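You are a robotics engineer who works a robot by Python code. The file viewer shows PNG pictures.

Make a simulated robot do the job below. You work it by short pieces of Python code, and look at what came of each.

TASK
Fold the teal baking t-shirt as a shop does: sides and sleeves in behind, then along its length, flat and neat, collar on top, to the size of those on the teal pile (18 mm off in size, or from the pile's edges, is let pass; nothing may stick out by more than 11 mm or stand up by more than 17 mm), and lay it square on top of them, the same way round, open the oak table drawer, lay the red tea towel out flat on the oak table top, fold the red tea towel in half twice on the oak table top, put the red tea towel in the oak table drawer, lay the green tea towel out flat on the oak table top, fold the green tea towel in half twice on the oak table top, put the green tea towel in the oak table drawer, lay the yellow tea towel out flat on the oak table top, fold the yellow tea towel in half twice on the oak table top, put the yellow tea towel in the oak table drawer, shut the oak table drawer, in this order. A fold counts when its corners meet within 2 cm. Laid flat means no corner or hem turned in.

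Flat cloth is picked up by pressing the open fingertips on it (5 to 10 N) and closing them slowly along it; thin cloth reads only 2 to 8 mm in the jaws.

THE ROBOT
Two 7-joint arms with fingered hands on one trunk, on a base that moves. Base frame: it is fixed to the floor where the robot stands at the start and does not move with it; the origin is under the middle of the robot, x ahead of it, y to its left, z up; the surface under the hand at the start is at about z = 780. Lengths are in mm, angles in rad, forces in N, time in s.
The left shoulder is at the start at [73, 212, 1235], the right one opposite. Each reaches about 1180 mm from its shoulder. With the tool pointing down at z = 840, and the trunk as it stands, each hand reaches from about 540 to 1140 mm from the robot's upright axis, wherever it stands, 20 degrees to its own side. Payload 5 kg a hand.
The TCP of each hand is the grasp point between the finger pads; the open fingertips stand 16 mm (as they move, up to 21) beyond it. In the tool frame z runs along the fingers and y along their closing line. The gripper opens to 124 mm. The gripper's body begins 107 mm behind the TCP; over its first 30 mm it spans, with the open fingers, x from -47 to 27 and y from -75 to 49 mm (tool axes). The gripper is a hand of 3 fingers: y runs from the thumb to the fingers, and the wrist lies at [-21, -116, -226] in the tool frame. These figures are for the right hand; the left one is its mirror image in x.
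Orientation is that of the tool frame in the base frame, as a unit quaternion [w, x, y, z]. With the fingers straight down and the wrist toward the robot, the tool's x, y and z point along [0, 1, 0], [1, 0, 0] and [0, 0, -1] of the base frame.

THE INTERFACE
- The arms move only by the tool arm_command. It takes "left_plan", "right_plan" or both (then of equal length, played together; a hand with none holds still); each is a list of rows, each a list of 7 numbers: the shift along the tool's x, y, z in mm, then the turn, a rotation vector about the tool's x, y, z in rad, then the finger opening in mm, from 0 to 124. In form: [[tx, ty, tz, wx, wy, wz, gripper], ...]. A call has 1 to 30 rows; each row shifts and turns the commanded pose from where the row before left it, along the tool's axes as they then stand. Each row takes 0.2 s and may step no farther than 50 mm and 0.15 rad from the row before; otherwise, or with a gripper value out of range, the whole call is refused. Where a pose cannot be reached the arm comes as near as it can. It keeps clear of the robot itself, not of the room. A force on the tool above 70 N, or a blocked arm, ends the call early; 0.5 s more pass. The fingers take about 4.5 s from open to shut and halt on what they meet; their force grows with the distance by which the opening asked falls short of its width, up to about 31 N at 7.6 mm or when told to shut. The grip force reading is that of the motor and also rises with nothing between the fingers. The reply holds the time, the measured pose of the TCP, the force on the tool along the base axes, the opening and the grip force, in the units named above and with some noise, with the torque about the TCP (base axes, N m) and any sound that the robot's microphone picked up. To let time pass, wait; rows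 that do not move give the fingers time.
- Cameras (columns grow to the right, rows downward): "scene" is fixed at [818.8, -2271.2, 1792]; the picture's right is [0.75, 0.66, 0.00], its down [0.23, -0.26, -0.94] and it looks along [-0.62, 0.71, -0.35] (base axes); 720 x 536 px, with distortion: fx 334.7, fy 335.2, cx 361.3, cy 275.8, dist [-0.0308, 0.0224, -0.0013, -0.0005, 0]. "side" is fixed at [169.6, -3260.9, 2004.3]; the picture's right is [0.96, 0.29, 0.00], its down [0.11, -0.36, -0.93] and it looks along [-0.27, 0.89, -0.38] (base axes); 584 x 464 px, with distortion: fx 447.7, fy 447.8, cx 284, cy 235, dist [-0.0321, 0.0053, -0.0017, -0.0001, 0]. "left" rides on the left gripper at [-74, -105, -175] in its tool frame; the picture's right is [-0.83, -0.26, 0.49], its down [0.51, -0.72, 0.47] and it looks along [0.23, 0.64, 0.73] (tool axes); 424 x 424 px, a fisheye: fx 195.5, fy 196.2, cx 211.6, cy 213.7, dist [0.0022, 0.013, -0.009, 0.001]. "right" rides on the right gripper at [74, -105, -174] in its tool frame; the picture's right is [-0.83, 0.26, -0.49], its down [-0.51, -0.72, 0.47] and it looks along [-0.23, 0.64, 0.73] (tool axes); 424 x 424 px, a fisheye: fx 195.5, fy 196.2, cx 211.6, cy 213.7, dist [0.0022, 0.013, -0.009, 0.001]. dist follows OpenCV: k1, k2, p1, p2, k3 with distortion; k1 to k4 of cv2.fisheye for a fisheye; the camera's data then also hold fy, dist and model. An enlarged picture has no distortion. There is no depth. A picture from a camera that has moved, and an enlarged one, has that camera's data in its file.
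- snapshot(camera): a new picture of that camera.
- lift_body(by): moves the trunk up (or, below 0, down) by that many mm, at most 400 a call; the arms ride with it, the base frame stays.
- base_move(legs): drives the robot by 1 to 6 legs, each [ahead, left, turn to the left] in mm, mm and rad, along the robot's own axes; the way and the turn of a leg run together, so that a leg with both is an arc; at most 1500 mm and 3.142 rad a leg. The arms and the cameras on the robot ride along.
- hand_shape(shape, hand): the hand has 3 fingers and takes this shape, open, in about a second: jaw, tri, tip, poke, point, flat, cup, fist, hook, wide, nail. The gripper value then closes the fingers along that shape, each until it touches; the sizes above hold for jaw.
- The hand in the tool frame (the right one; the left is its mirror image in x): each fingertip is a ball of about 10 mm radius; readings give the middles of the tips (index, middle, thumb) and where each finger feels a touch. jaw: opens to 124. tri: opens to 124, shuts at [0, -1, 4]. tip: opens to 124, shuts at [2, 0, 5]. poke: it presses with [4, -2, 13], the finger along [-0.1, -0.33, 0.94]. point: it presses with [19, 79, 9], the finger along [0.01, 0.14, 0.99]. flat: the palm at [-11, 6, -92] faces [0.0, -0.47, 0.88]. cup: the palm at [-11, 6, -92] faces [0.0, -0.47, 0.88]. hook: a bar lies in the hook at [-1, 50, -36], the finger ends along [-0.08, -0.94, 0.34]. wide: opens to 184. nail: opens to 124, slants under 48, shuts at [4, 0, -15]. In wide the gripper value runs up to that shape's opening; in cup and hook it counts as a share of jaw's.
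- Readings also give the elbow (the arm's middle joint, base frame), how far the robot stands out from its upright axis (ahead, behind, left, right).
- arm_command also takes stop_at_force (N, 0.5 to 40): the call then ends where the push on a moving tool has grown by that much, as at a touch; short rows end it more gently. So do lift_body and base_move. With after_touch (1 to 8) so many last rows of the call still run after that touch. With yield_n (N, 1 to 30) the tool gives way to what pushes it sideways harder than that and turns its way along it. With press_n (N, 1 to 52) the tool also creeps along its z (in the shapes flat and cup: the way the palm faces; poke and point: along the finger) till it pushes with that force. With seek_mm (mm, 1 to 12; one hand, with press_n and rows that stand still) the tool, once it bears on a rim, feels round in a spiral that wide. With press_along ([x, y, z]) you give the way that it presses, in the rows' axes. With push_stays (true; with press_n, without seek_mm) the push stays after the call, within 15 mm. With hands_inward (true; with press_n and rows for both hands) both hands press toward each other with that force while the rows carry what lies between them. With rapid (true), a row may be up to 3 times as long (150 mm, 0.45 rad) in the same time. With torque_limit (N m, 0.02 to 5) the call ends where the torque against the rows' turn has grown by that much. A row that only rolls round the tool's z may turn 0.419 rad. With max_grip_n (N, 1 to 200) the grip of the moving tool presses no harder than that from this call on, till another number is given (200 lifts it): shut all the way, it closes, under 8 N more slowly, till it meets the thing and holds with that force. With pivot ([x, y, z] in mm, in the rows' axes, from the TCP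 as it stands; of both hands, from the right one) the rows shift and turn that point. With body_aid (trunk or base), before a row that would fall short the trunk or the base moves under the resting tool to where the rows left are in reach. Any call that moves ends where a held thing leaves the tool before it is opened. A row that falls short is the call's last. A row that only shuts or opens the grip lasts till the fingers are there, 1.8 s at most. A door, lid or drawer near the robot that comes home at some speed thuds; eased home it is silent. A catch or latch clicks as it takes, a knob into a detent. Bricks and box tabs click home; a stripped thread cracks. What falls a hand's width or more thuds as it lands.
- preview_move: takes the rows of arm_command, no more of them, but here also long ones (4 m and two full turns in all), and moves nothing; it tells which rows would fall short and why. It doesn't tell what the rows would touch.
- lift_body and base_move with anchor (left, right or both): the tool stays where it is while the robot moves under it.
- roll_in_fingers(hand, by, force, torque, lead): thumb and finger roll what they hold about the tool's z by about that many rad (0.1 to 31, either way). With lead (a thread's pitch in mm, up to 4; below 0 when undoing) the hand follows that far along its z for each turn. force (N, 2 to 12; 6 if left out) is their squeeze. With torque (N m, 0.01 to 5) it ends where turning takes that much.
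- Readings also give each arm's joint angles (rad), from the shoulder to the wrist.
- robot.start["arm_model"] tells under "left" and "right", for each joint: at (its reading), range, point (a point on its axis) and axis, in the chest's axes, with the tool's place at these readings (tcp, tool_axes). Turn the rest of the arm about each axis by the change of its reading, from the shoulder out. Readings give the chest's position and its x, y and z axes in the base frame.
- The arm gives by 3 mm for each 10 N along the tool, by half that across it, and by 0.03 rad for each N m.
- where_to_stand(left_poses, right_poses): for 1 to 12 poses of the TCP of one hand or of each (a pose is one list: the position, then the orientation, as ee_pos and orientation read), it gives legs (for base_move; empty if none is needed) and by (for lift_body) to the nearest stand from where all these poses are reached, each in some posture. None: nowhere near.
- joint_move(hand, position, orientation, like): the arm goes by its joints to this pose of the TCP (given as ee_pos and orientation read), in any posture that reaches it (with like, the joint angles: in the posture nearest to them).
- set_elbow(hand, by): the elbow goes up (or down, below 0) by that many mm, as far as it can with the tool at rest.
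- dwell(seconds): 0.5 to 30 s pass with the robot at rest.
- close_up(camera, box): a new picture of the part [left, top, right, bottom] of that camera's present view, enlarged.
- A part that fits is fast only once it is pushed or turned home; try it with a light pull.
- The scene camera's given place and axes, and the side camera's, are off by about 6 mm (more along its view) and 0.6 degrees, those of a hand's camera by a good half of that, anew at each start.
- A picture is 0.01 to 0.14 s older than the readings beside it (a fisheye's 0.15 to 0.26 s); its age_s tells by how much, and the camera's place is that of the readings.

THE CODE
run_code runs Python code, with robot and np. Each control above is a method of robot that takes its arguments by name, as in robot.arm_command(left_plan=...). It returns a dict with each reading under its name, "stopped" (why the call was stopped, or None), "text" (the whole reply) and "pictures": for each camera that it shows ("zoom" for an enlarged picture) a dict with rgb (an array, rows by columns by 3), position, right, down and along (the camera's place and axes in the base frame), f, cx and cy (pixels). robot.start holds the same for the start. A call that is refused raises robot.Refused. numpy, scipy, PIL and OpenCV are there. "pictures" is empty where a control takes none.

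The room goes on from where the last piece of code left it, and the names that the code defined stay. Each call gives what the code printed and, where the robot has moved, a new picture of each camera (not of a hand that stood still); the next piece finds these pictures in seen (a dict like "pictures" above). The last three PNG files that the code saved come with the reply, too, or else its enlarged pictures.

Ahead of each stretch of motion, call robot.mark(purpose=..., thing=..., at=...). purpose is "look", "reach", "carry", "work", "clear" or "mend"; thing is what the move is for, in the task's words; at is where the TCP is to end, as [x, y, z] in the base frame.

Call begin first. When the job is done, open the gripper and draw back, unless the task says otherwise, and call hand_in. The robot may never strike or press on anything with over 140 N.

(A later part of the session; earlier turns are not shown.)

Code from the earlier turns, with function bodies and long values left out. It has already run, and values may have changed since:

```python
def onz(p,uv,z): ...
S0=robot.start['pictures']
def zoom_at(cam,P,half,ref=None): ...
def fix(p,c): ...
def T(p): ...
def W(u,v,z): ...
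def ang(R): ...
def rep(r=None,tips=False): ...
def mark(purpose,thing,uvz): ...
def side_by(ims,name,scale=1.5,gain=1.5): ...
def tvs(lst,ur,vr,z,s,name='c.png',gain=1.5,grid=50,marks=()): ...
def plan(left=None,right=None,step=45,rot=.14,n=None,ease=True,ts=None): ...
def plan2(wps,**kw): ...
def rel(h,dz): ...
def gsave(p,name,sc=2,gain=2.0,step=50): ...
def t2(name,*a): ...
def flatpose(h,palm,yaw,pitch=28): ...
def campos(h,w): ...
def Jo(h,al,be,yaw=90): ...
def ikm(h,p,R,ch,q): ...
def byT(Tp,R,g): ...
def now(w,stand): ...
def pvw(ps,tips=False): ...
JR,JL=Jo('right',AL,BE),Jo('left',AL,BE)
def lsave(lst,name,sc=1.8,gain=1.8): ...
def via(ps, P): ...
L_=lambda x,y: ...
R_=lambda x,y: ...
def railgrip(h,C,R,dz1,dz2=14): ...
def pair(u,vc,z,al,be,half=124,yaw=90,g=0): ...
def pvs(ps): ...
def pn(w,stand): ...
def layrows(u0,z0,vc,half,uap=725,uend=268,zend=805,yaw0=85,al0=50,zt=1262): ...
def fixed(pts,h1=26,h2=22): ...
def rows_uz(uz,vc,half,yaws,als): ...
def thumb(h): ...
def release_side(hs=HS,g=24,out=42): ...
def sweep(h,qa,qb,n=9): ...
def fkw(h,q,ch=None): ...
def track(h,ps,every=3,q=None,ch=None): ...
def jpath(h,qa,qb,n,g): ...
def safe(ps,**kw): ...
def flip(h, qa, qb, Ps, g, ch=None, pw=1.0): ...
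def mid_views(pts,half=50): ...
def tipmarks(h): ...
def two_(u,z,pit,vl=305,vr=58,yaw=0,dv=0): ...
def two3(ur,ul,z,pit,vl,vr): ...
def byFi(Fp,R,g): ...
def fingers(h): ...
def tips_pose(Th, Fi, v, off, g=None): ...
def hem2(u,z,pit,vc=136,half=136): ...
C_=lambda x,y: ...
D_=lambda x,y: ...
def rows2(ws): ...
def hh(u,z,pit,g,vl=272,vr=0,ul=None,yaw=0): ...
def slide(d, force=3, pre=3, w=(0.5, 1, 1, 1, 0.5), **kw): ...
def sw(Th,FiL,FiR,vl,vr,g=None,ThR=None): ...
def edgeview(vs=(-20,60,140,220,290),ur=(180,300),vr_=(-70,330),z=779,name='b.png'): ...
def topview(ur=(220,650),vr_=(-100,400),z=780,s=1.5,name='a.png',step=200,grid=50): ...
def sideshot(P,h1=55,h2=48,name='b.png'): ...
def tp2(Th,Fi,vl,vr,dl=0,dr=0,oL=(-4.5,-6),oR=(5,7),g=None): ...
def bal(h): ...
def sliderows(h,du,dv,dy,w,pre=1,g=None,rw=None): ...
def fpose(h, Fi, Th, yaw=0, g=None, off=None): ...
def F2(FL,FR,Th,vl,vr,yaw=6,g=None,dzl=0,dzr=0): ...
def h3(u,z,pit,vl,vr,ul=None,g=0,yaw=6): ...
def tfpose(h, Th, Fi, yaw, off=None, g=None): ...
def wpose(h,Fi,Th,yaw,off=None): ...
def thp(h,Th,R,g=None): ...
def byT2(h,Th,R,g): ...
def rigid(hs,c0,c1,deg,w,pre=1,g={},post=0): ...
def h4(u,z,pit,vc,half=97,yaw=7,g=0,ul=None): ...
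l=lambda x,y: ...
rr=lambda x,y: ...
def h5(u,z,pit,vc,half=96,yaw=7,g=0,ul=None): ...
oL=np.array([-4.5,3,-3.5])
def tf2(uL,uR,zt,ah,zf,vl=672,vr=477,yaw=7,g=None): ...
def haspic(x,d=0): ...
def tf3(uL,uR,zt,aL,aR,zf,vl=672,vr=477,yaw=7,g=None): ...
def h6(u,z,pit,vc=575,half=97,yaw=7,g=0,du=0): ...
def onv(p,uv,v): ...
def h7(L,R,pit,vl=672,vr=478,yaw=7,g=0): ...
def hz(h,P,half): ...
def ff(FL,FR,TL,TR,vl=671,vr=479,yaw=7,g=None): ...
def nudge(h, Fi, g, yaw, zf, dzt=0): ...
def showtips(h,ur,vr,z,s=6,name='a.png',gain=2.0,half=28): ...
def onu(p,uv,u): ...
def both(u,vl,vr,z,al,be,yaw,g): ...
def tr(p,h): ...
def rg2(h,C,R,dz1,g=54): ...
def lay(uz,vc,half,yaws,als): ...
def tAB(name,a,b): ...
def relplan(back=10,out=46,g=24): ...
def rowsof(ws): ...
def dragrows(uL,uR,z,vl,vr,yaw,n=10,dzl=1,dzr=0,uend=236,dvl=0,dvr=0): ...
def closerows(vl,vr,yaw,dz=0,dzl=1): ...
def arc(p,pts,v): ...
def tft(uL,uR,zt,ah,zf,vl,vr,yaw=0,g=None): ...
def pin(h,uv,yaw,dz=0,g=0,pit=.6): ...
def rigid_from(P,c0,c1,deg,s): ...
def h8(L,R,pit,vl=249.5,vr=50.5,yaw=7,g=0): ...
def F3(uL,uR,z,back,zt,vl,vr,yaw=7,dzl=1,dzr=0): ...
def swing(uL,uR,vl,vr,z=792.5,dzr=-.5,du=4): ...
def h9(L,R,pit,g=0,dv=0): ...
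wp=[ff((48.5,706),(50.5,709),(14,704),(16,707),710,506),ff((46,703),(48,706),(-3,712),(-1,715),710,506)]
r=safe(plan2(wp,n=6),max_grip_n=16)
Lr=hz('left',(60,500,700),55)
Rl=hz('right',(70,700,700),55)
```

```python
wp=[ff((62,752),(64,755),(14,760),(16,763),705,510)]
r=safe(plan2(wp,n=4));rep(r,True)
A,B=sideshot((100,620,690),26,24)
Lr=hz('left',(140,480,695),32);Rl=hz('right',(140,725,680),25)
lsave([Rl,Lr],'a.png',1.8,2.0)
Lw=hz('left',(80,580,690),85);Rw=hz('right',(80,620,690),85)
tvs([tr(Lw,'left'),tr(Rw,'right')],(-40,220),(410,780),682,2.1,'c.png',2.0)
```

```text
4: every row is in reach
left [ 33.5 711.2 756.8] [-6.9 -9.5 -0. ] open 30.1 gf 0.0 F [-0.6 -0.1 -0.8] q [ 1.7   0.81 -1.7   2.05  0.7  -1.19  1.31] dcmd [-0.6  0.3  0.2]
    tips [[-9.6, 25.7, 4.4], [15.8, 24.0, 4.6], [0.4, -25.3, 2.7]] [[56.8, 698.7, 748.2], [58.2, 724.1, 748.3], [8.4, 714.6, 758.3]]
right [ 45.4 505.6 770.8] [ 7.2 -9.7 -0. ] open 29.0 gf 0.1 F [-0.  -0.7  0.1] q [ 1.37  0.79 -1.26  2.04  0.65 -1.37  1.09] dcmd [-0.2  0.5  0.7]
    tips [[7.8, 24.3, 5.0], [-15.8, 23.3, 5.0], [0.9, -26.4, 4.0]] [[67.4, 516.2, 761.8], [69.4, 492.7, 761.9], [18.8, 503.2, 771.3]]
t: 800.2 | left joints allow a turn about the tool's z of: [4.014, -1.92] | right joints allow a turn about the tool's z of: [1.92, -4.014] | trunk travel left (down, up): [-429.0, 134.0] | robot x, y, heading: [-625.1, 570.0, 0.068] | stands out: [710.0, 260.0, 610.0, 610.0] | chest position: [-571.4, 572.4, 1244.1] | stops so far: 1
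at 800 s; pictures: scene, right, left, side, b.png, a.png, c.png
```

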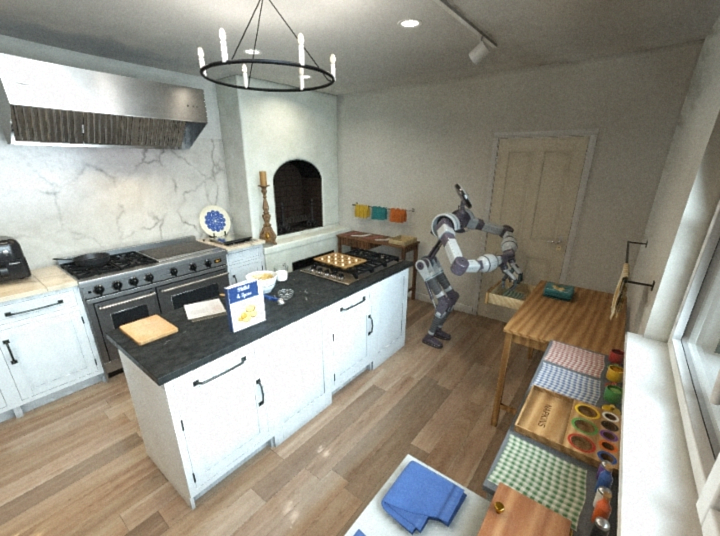

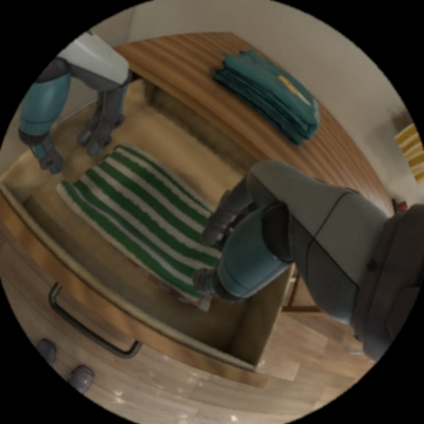

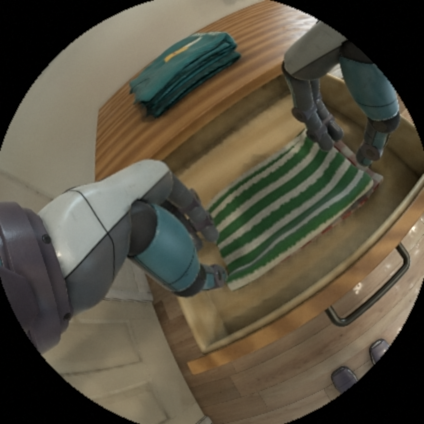

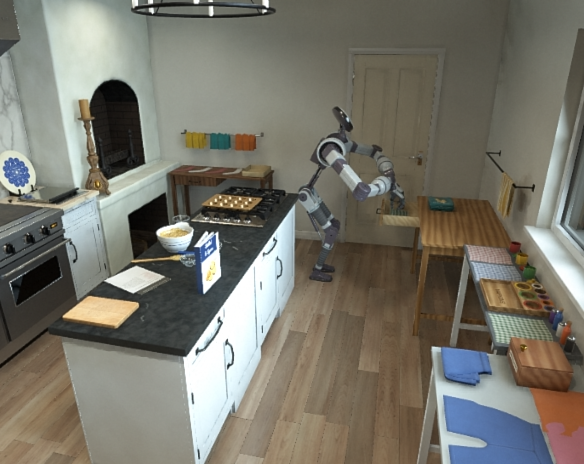

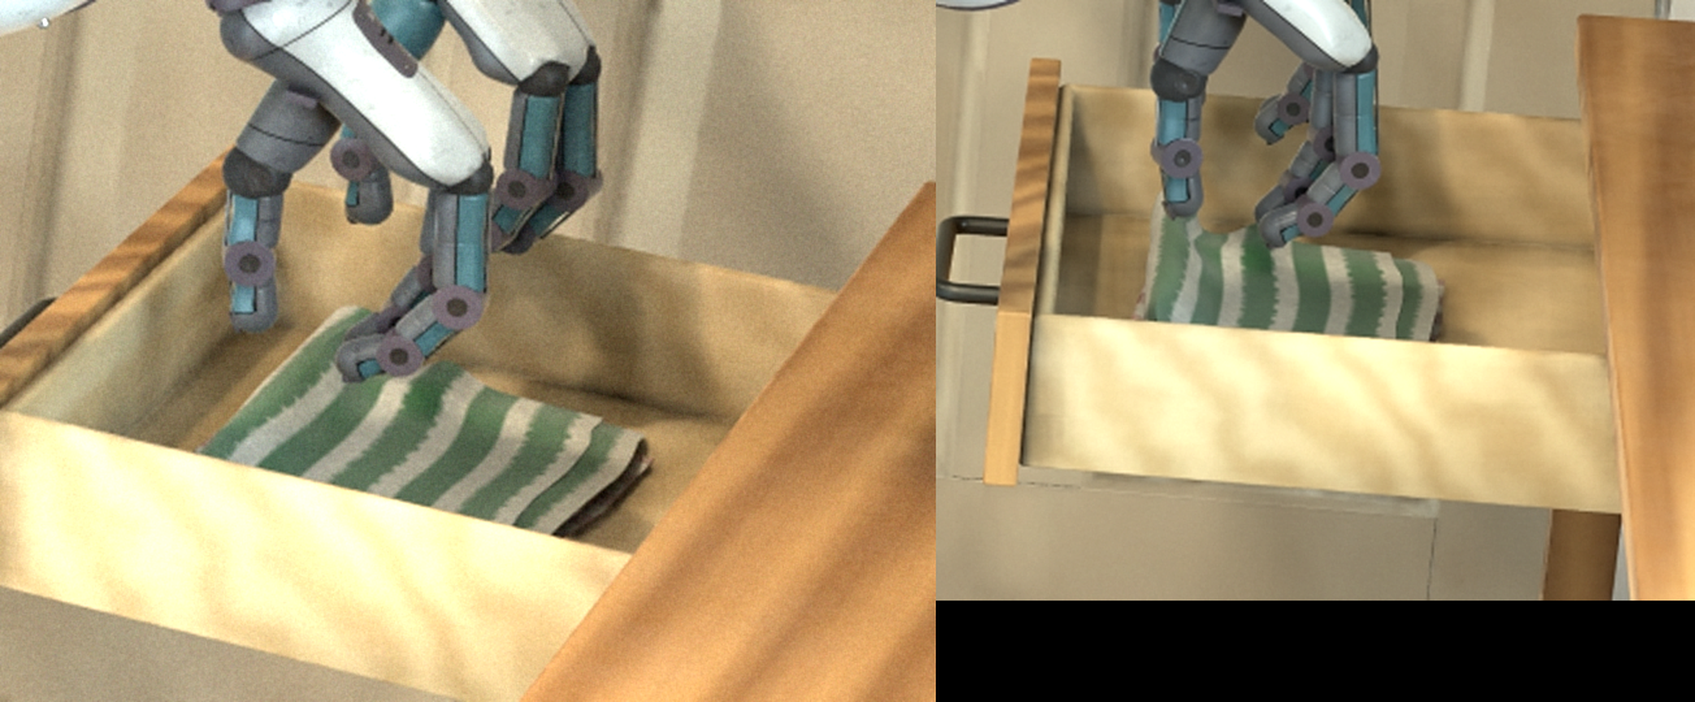

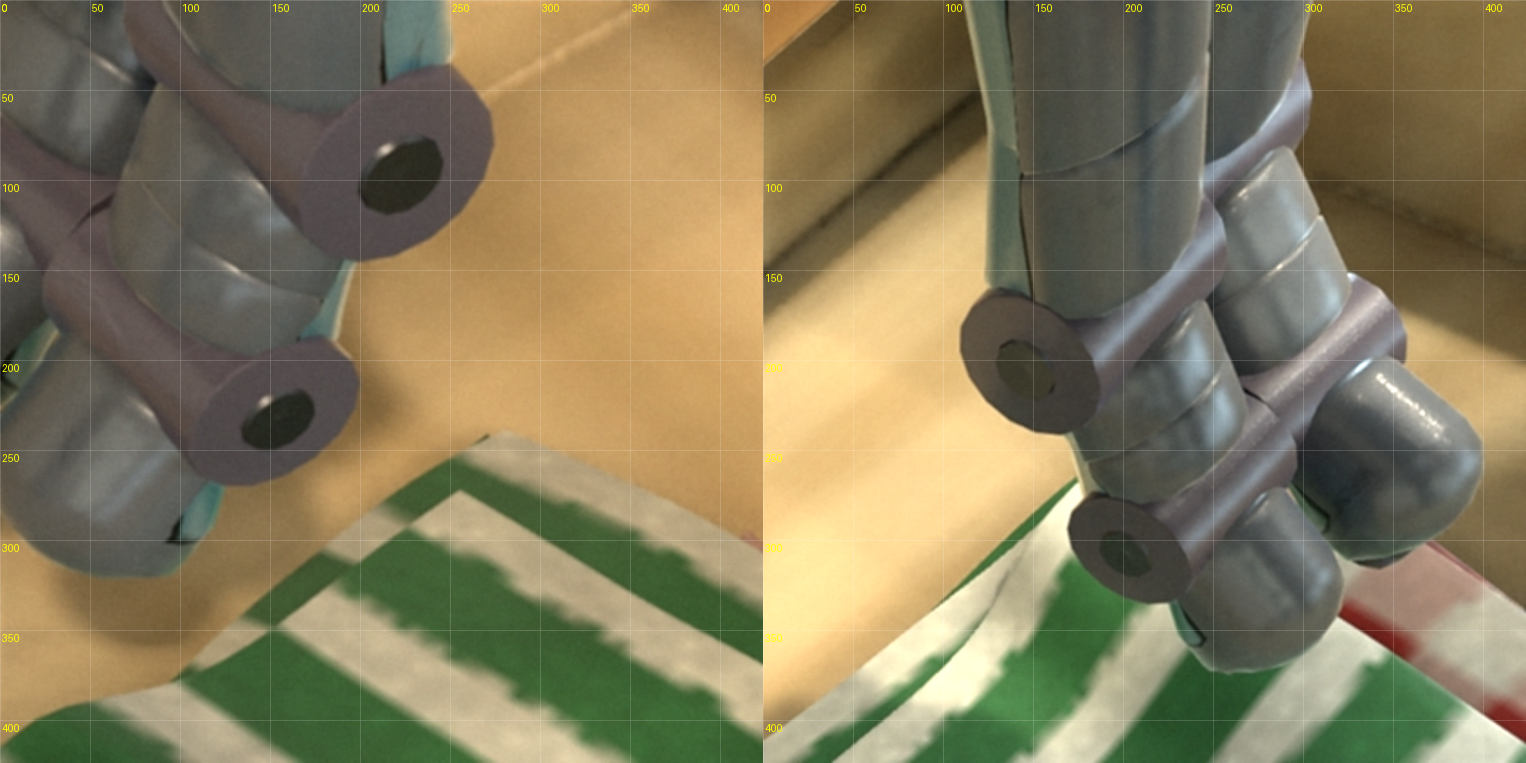

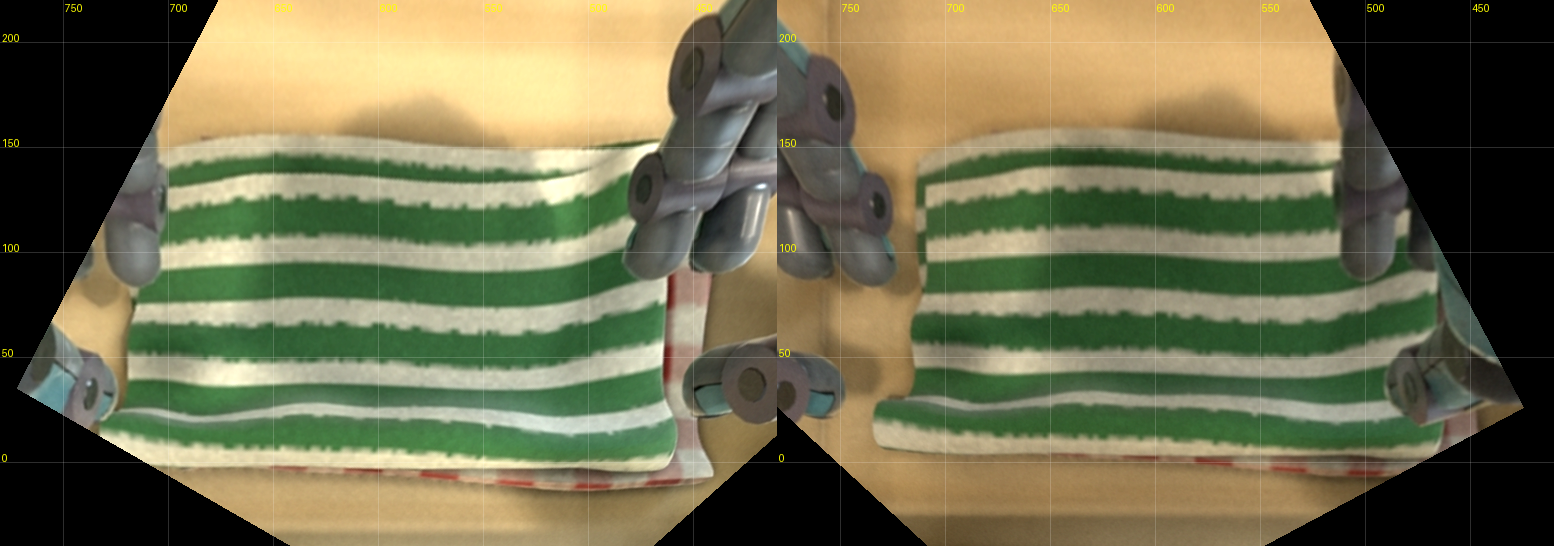

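```python
Rt=tr(Rl,'right')
A2=fix(zoom_at('scene',W(140,712,675),9,S0['scene']),'scene');B2=fix(zoom_at('side',W(100,712,675),14,S0['side']),'side')
side_by([A2,B2],'b.png',1.3,2.0)
t2('outer',(Rt,(256,272)),(A,(601/1.3,417/1.3)))
t2('outer',(Rt,(256,272)),(B,((1391-936)/1.3,253/1.3)))
for z in (670,674,678): print(z,T(onz(Rt,(256,272),z)).round(1),T(onz(Rt,(282,239),z)).round(1),T(onz(Rt,(272,241),z)).round(1))
Rs=hz('right',(60,715,680),38);lsave([Rs],'a.png',2.2,2.0)
```

```text
outer [134.8 711.8 675.6] [0.7, 0.7]
outer [136.1 712.9 674. ] [0.5, 0.5]
670 [139.  715.2 670. ] [153.2 718.4 670. ] [150.6 719.5 670. ]
674 [136.6 713.1 674. ] [150.6 716.3 674. ] [148.  717.4 674. ]
678 [134.2 711.  678. ] [148.  714.2 678. ] [145.4 715.3 678. ]
at 800 s; pictures: b.png, a.png
```

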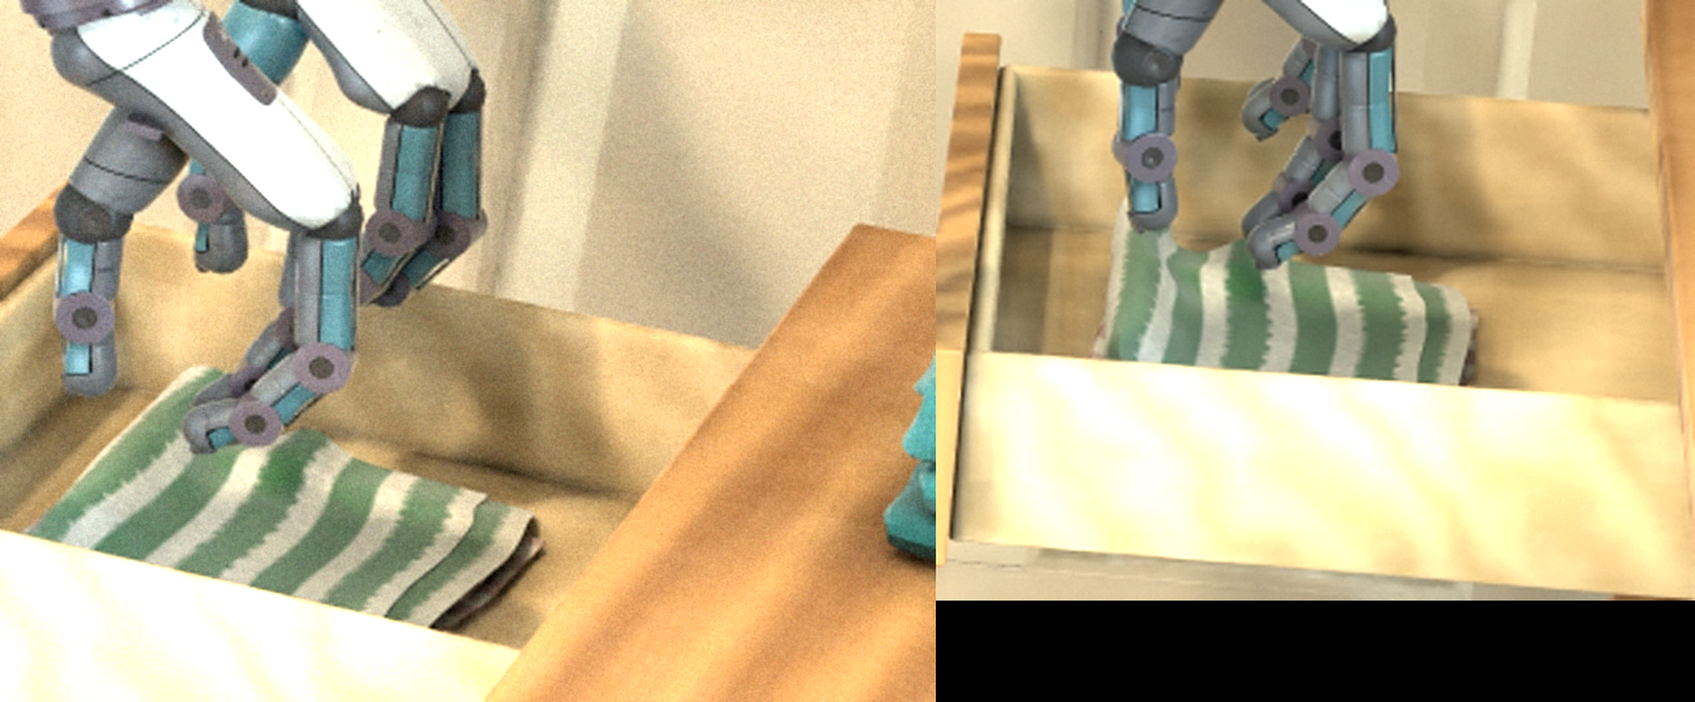

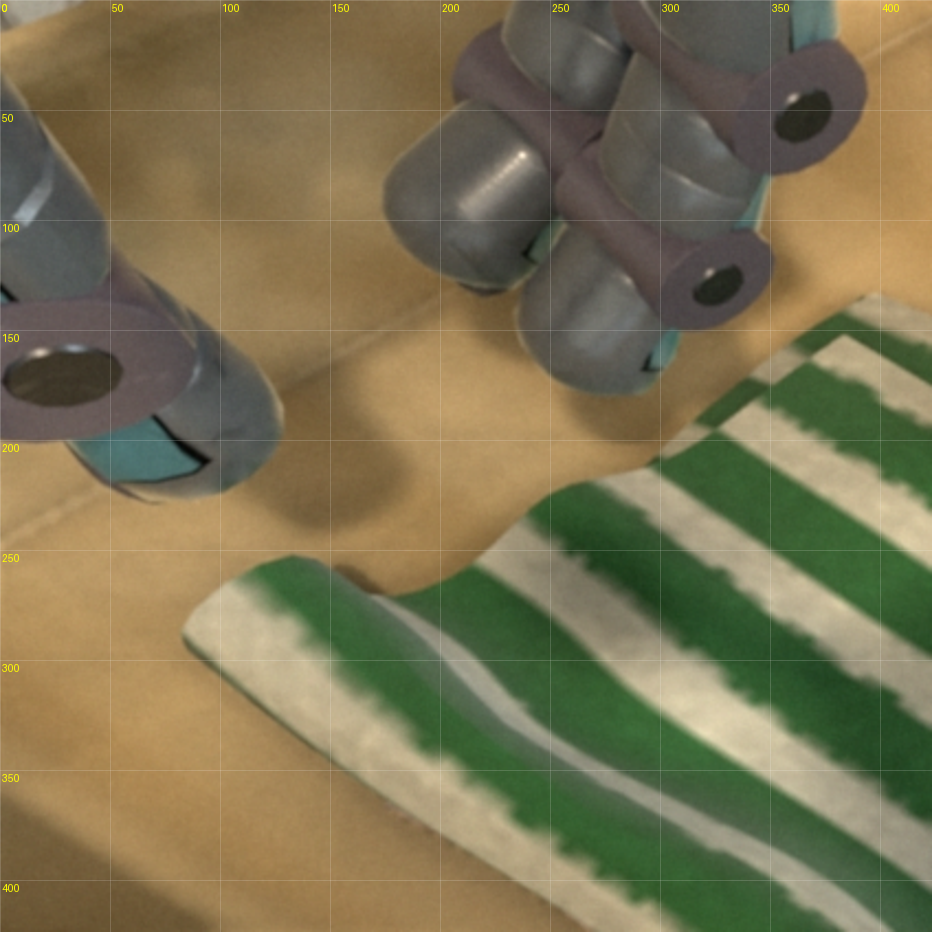

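```python
def sp(ut,zt,ah,zf,vt=707,yaw=-12): return tfpose('left',(ut,vt,zt),(ah,zf),yaw,oL)
w1=sp(6,716,72,722);w2=sp(13,694,72,703);w3=sp(20,681,68,686)
mark('work','green tea towel',w3[0])
r=safe(plan(left=[w1,w2,w3],n=9));rep(r,True);print(bal('left'))
Rs=hz('right',(80,712,680),42);lsave([Rs],'a.png',2.2,2.0)
A,B=sideshot((100,700,690),18,17)
```

```text
9: every row is in reach
left [ 47.6 702.4 684.8] [-12.    4.2   0.2] open 45.4 gf 3.8 F [-1.6 -0.2  1.6] q [ 1.55  0.81 -1.75  2.    0.25 -1.02  1.43] dcmd [-0.8 -0.6  0.6]
    tips [[-8.2, 29.6, 4.1], [16.3, 30.6, 3.6], [0.0, -30.0, 3.4]] [[75.1, 688.2, 682.9], [81.2, 711.9, 683.5], [18.6, 708.6, 679.2]]
right [ 44.8 505.4 770.6] [ 7.2 -9.7 -0. ] open 29.0 gf 0.0 F [-0.  -0.7  0.2] q [ 1.37  0.79 -1.26  2.04  0.65 -1.37  1.09] dcmd [-0.9  0.3  0.5]
    tips [[7.8, 24.3, 5.0], [-15.8, 23.3, 5.0], [0.9, -26.4, 4.0]] [[66.8, 516.1, 761.6], [68.7, 492.5, 761.7], [18.2, 503.0, 771.1]]
t: 802.6 | left joints allow a turn about the tool's z of: [1.047, -1.92] | trunk travel left (down, up): [-429.0, 134.0] | robot x, y, heading: [-625.2, 570.0, 0.068] | stands out: [730.0, 260.0, 610.0, 610.0] | chest position: [-571.6, 572.5, 1243.9] | stops so far: 1
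(array([-0.074,  0.119, -0.082]), array([-0.5, -1.4, -1.7]), [None, [10.3, 31.9, 16.3], None])
at 803 s; pictures: scene, left, side, a.png, b.png
```

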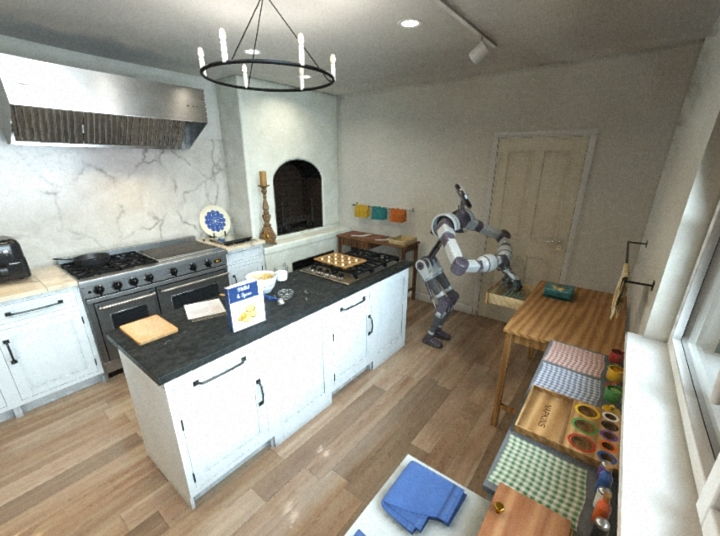

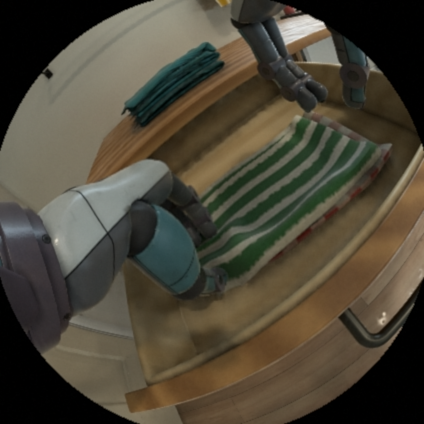

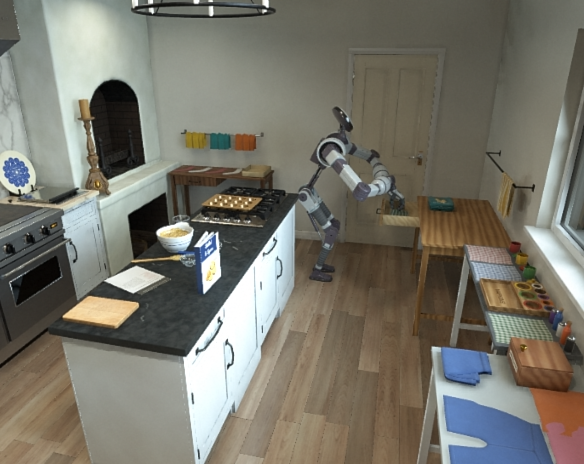

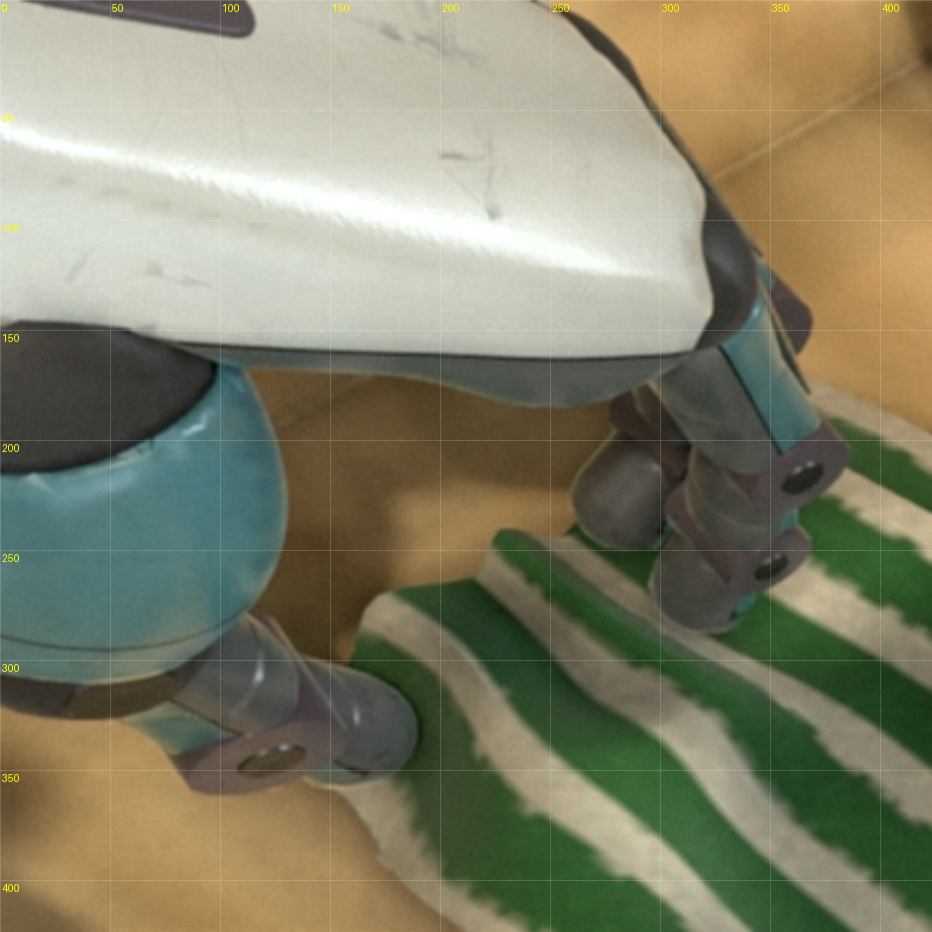

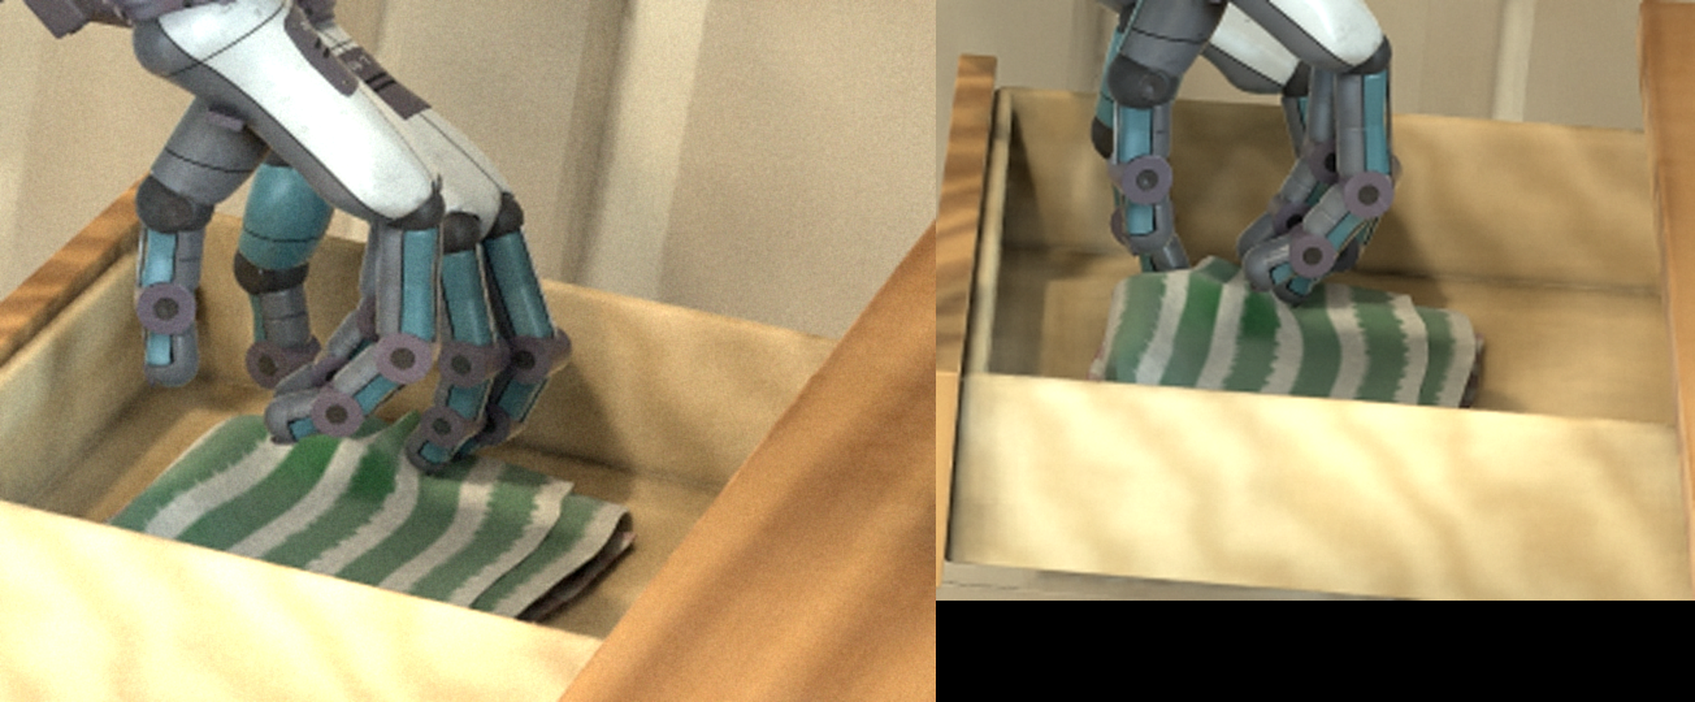

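```python
ws=[sp(20,679,68,686),sp(20,678.7,72,686),sp(20,678.7,76,686),sp(20,678.7,80,686),sp(20,678.7,84,686)]
ps={'left':[(W(*w[0]),w[1],w[2]) for w in ws]}
r=safe(ps);rep(r,True);print(bal('left'))
Rs=hz('right',(80,712,680),42);lsave([Rs],'a.png',2.2,2.0)
A,B=sideshot((100,700,690),18,17)
```

```text
5: every row is in reach
left [ 56.6 701.4 685. ] [-12.   5.  -0.] open 63.8 gf 0.1 F [ 0.4 -0.5  2.7] q [ 1.55  0.8  -1.74  1.98  0.24 -1.01  1.43] dcmd [0.4 0.  2. ]
    tips [[-8.1, 40.9, 5.5], [16.3, 40.8, 5.2], [1.1, -46.1, 2.8]] [[95.2, 684.9, 683.1], [100.2, 708.8, 683.3], [12.2, 712.0, 678.2]]
right [ 45.  505.2 770.6] [ 7.2 -9.7 -0. ] open 29.0 gf 0.1 F [-0.  -0.8  0.1] q [ 1.37  0.79 -1.26  2.04  0.65 -1.37  1.09] dcmd [-0.7  0.1  0.5]
    tips [[7.8, 24.3, 5.0], [-15.8, 23.3, 5.0], [0.9, -26.4, 4.0]] [[67.0, 515.8, 761.6], [68.9, 492.3, 761.7], [18.4, 502.8, 771.1]]
t: 804.4 | left joints allow a turn about the tool's z of: [1.047, -1.92] | trunk travel left (down, up): [-429.0, 134.0] | robot x, y, heading: [-625.1, 570.0, 0.068] | stands out: [740.0, 260.0, 610.0, 610.0] | chest position: [-571.3, 572.3, 1243.9] | stops so far: 1
(array([-0.007,  0.025, -0.038]), array([-0.4,  0.7, -2.6]), [None, [10.3, 31.9, 16.3], None])
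at 804 s; pictures: scene, left, side, a.png, b.png
```

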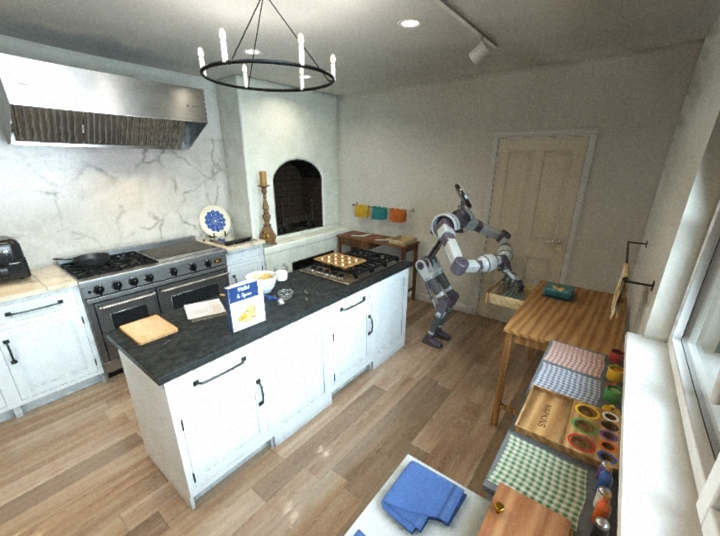

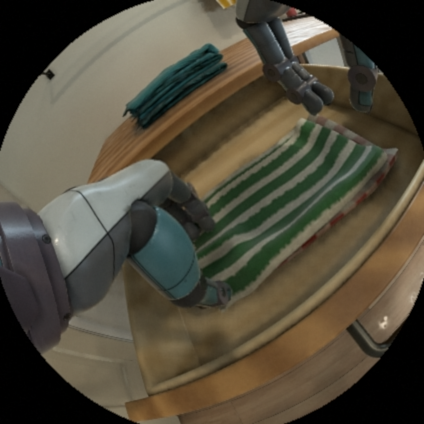

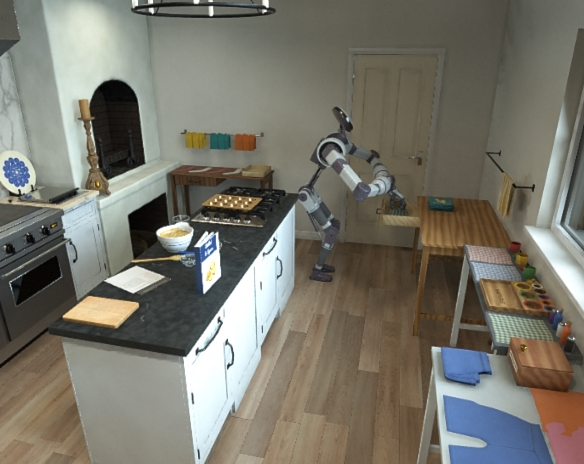

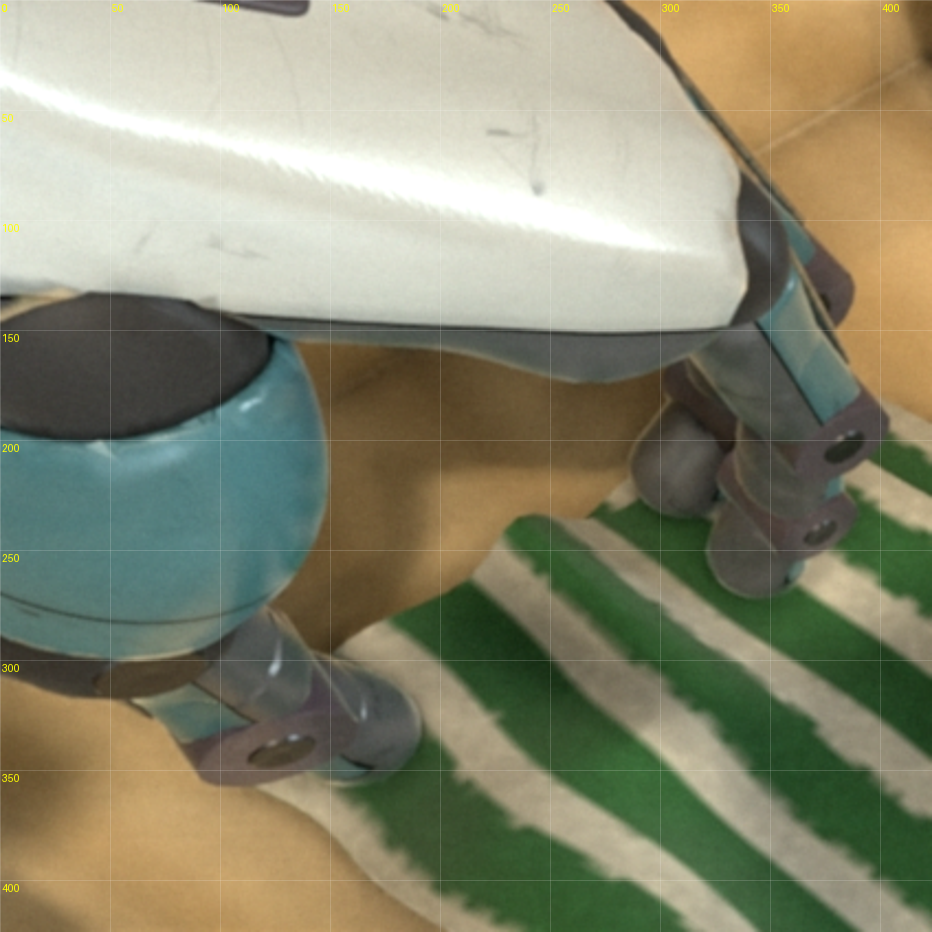

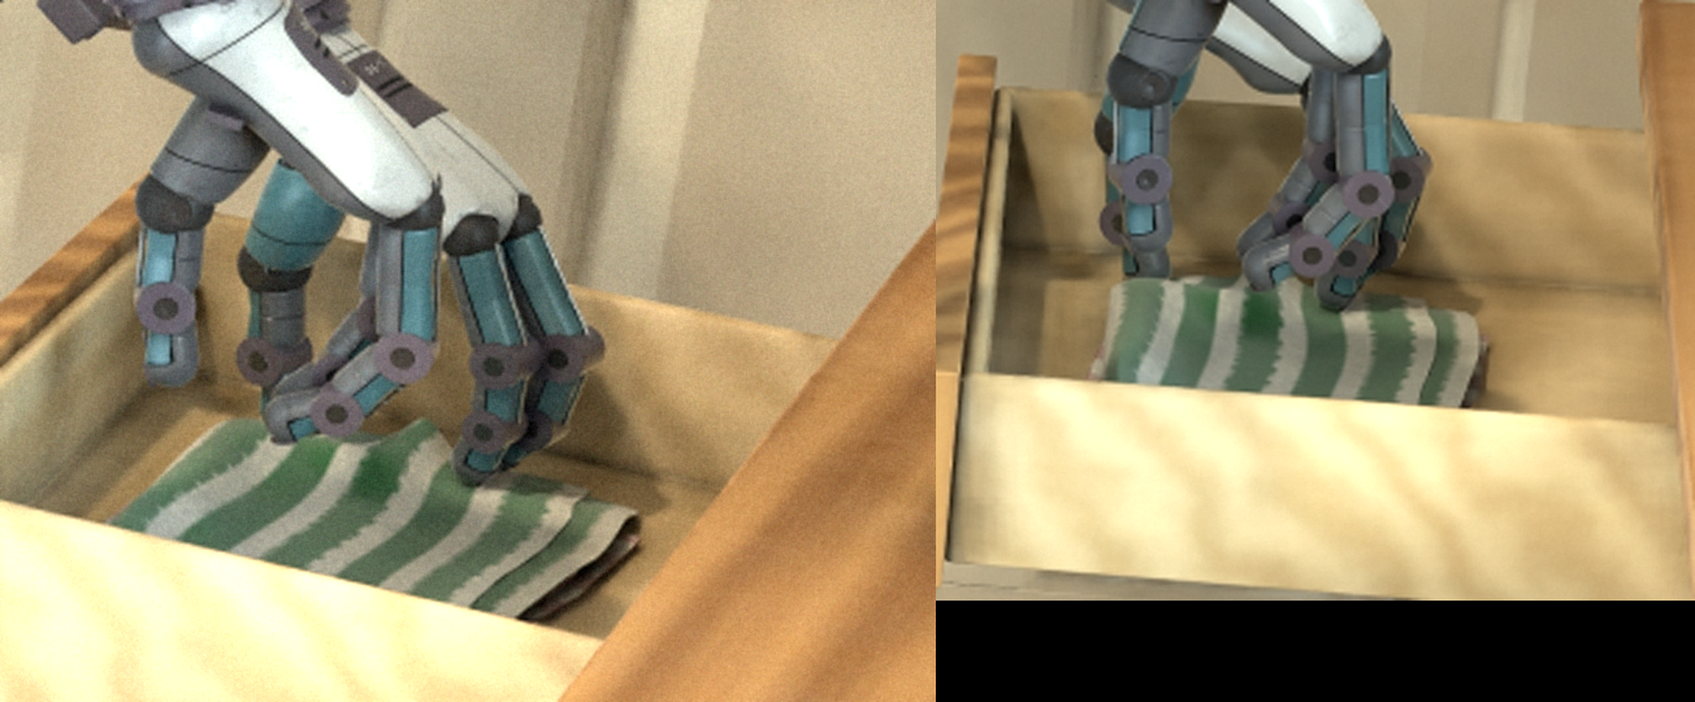

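```python
w=[sp(18,700,78,712),sp(8,765,58,765,vt=712,yaw=-8)]
mark('clear','green tea towel',w[-1][0])
r=safe(plan(left=w,n=6));rep(r)
Rl=hz('right',(140,725,680),25);Rs=hz('right',(60,715,680),38);lsave([Rl,Rs],'a.png',1.8,2.0)
A,B=sideshot((100,700,690),18,17)
```

```text
6: every row is in reach
left [ 31.3 710.7 766. ] [-8.3  0.2  0.1] open 38.1 gf 0.1 F [-0.1 -0.2 -0.4] q [ 1.66  0.85 -1.71  2.13  0.46 -1.18  1.4 ] dcmd [-0.9 -0.3  0.3]
right [ 45.1 505.3 770.6] [ 7.2 -9.7 -0. ] open 29.0 gf 0.0 F [ 0.1 -0.6  0.1] q [ 1.37  0.79 -1.27  2.04  0.65 -1.37  1.09] dcmd [-0.6  0.2  0.5]
t: 806.2 | left joints allow a turn about the tool's z of: [1.047, -1.047] | trunk travel left (down, up): [-429.0, 134.0] | robot x, y, heading: [-625.1, 570.0, 0.068] | stands out: [710.0, 260.0, 630.0, 610.0] | chest position: [-571.3, 572.5, 1244.2] | stops so far: 1
at 806 s; pictures: scene, left, side, a.png, b.png
```

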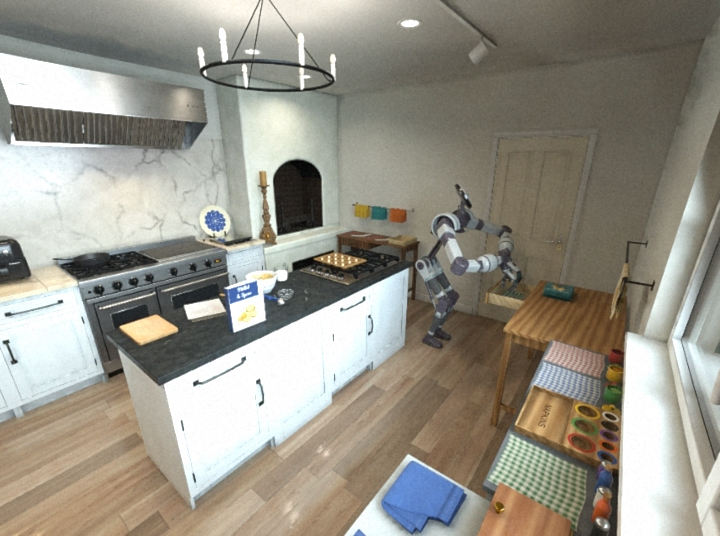

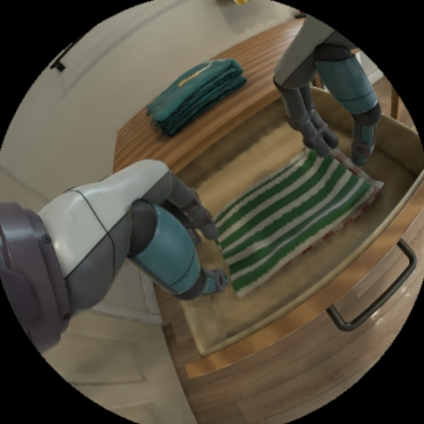

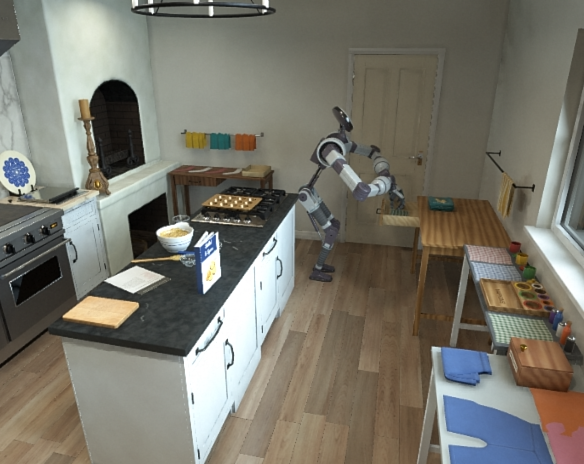

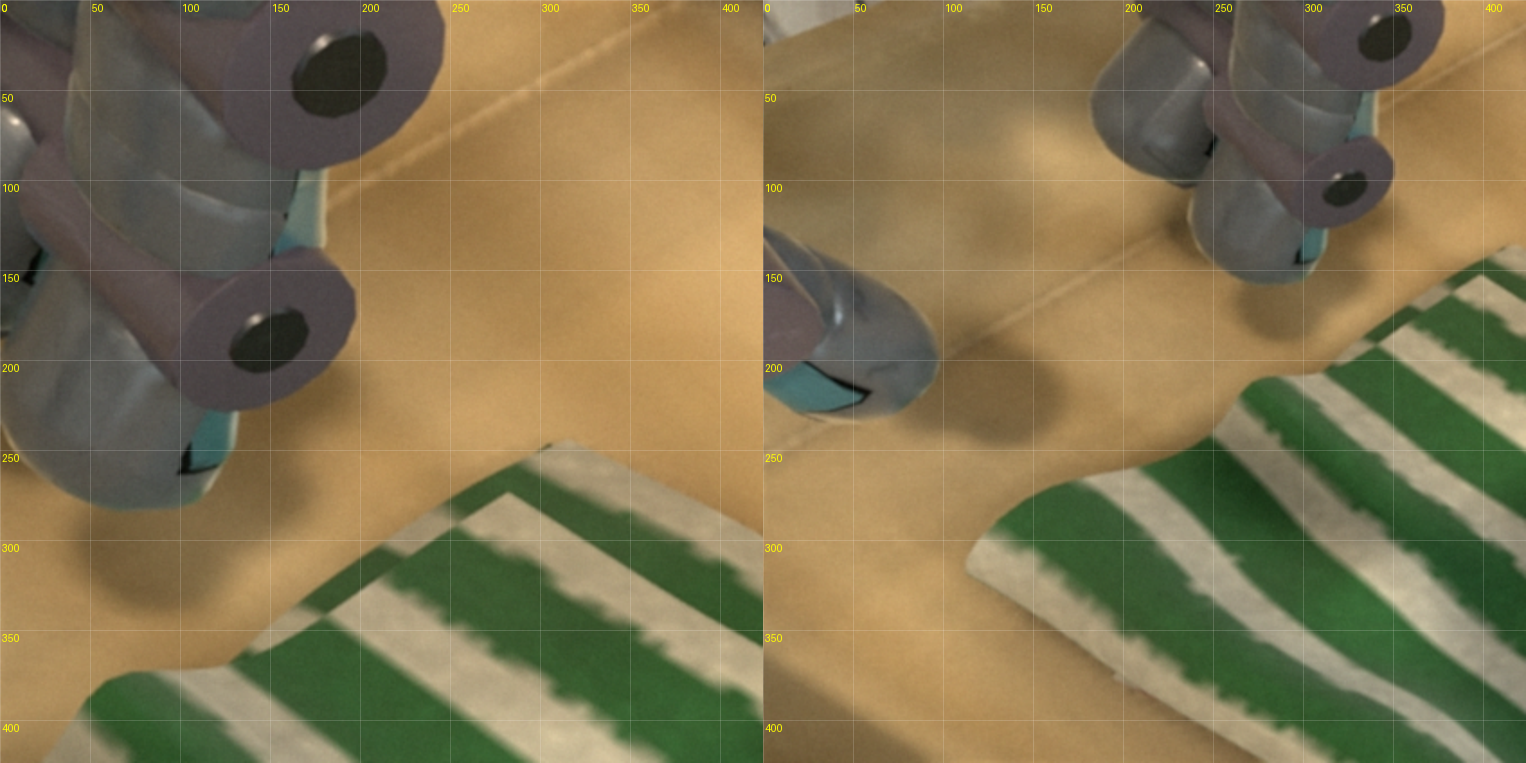

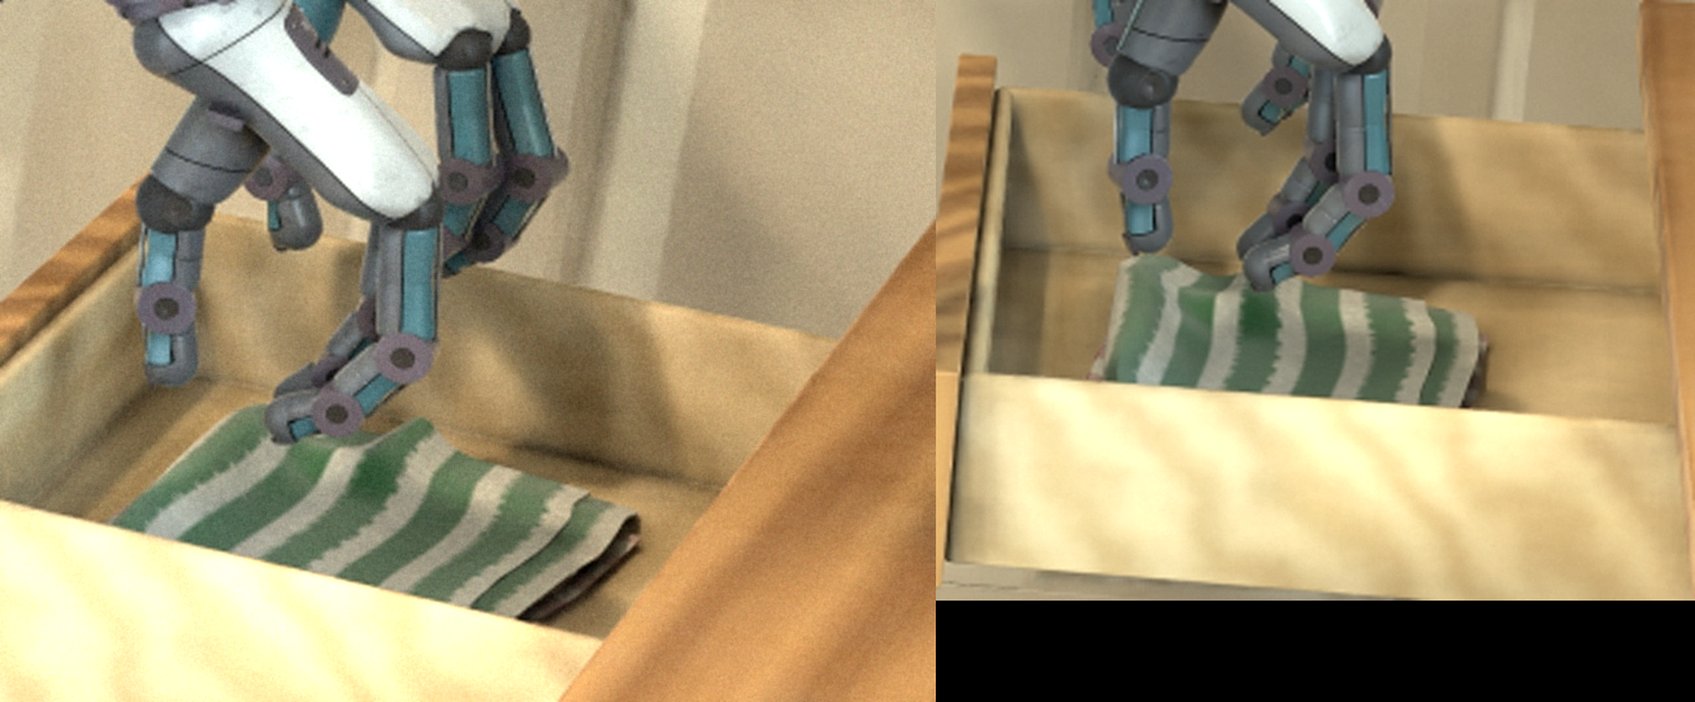

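```python
Rt=tr(Rl,'right')
print(T(onz(Rt,(282,273),675)).round(1),T(onz(Rt,(317,243),672.5)).round(1),T(onz(Rt,(306,246),670.5)).round(1))
print(ang(JR),ang(JL))
A=fix(zoom_at('scene',W(765,-45,1080),42,S0['scene']),'scene');B=fix(zoom_at('side',W(765,-45,1080),42,S0['side']),'side')
side_by([A,B],'b.png',1.3,1.5)
```

```text
[140.8 708.3 675. ] [157.9 710.6 672.5] [156.  712.7 670.5]
[125.30174709  15.08132346 -69.82386881] [-125.30174709   15.08132346   69.82386881]
at 806 s; pictures: b.png
```

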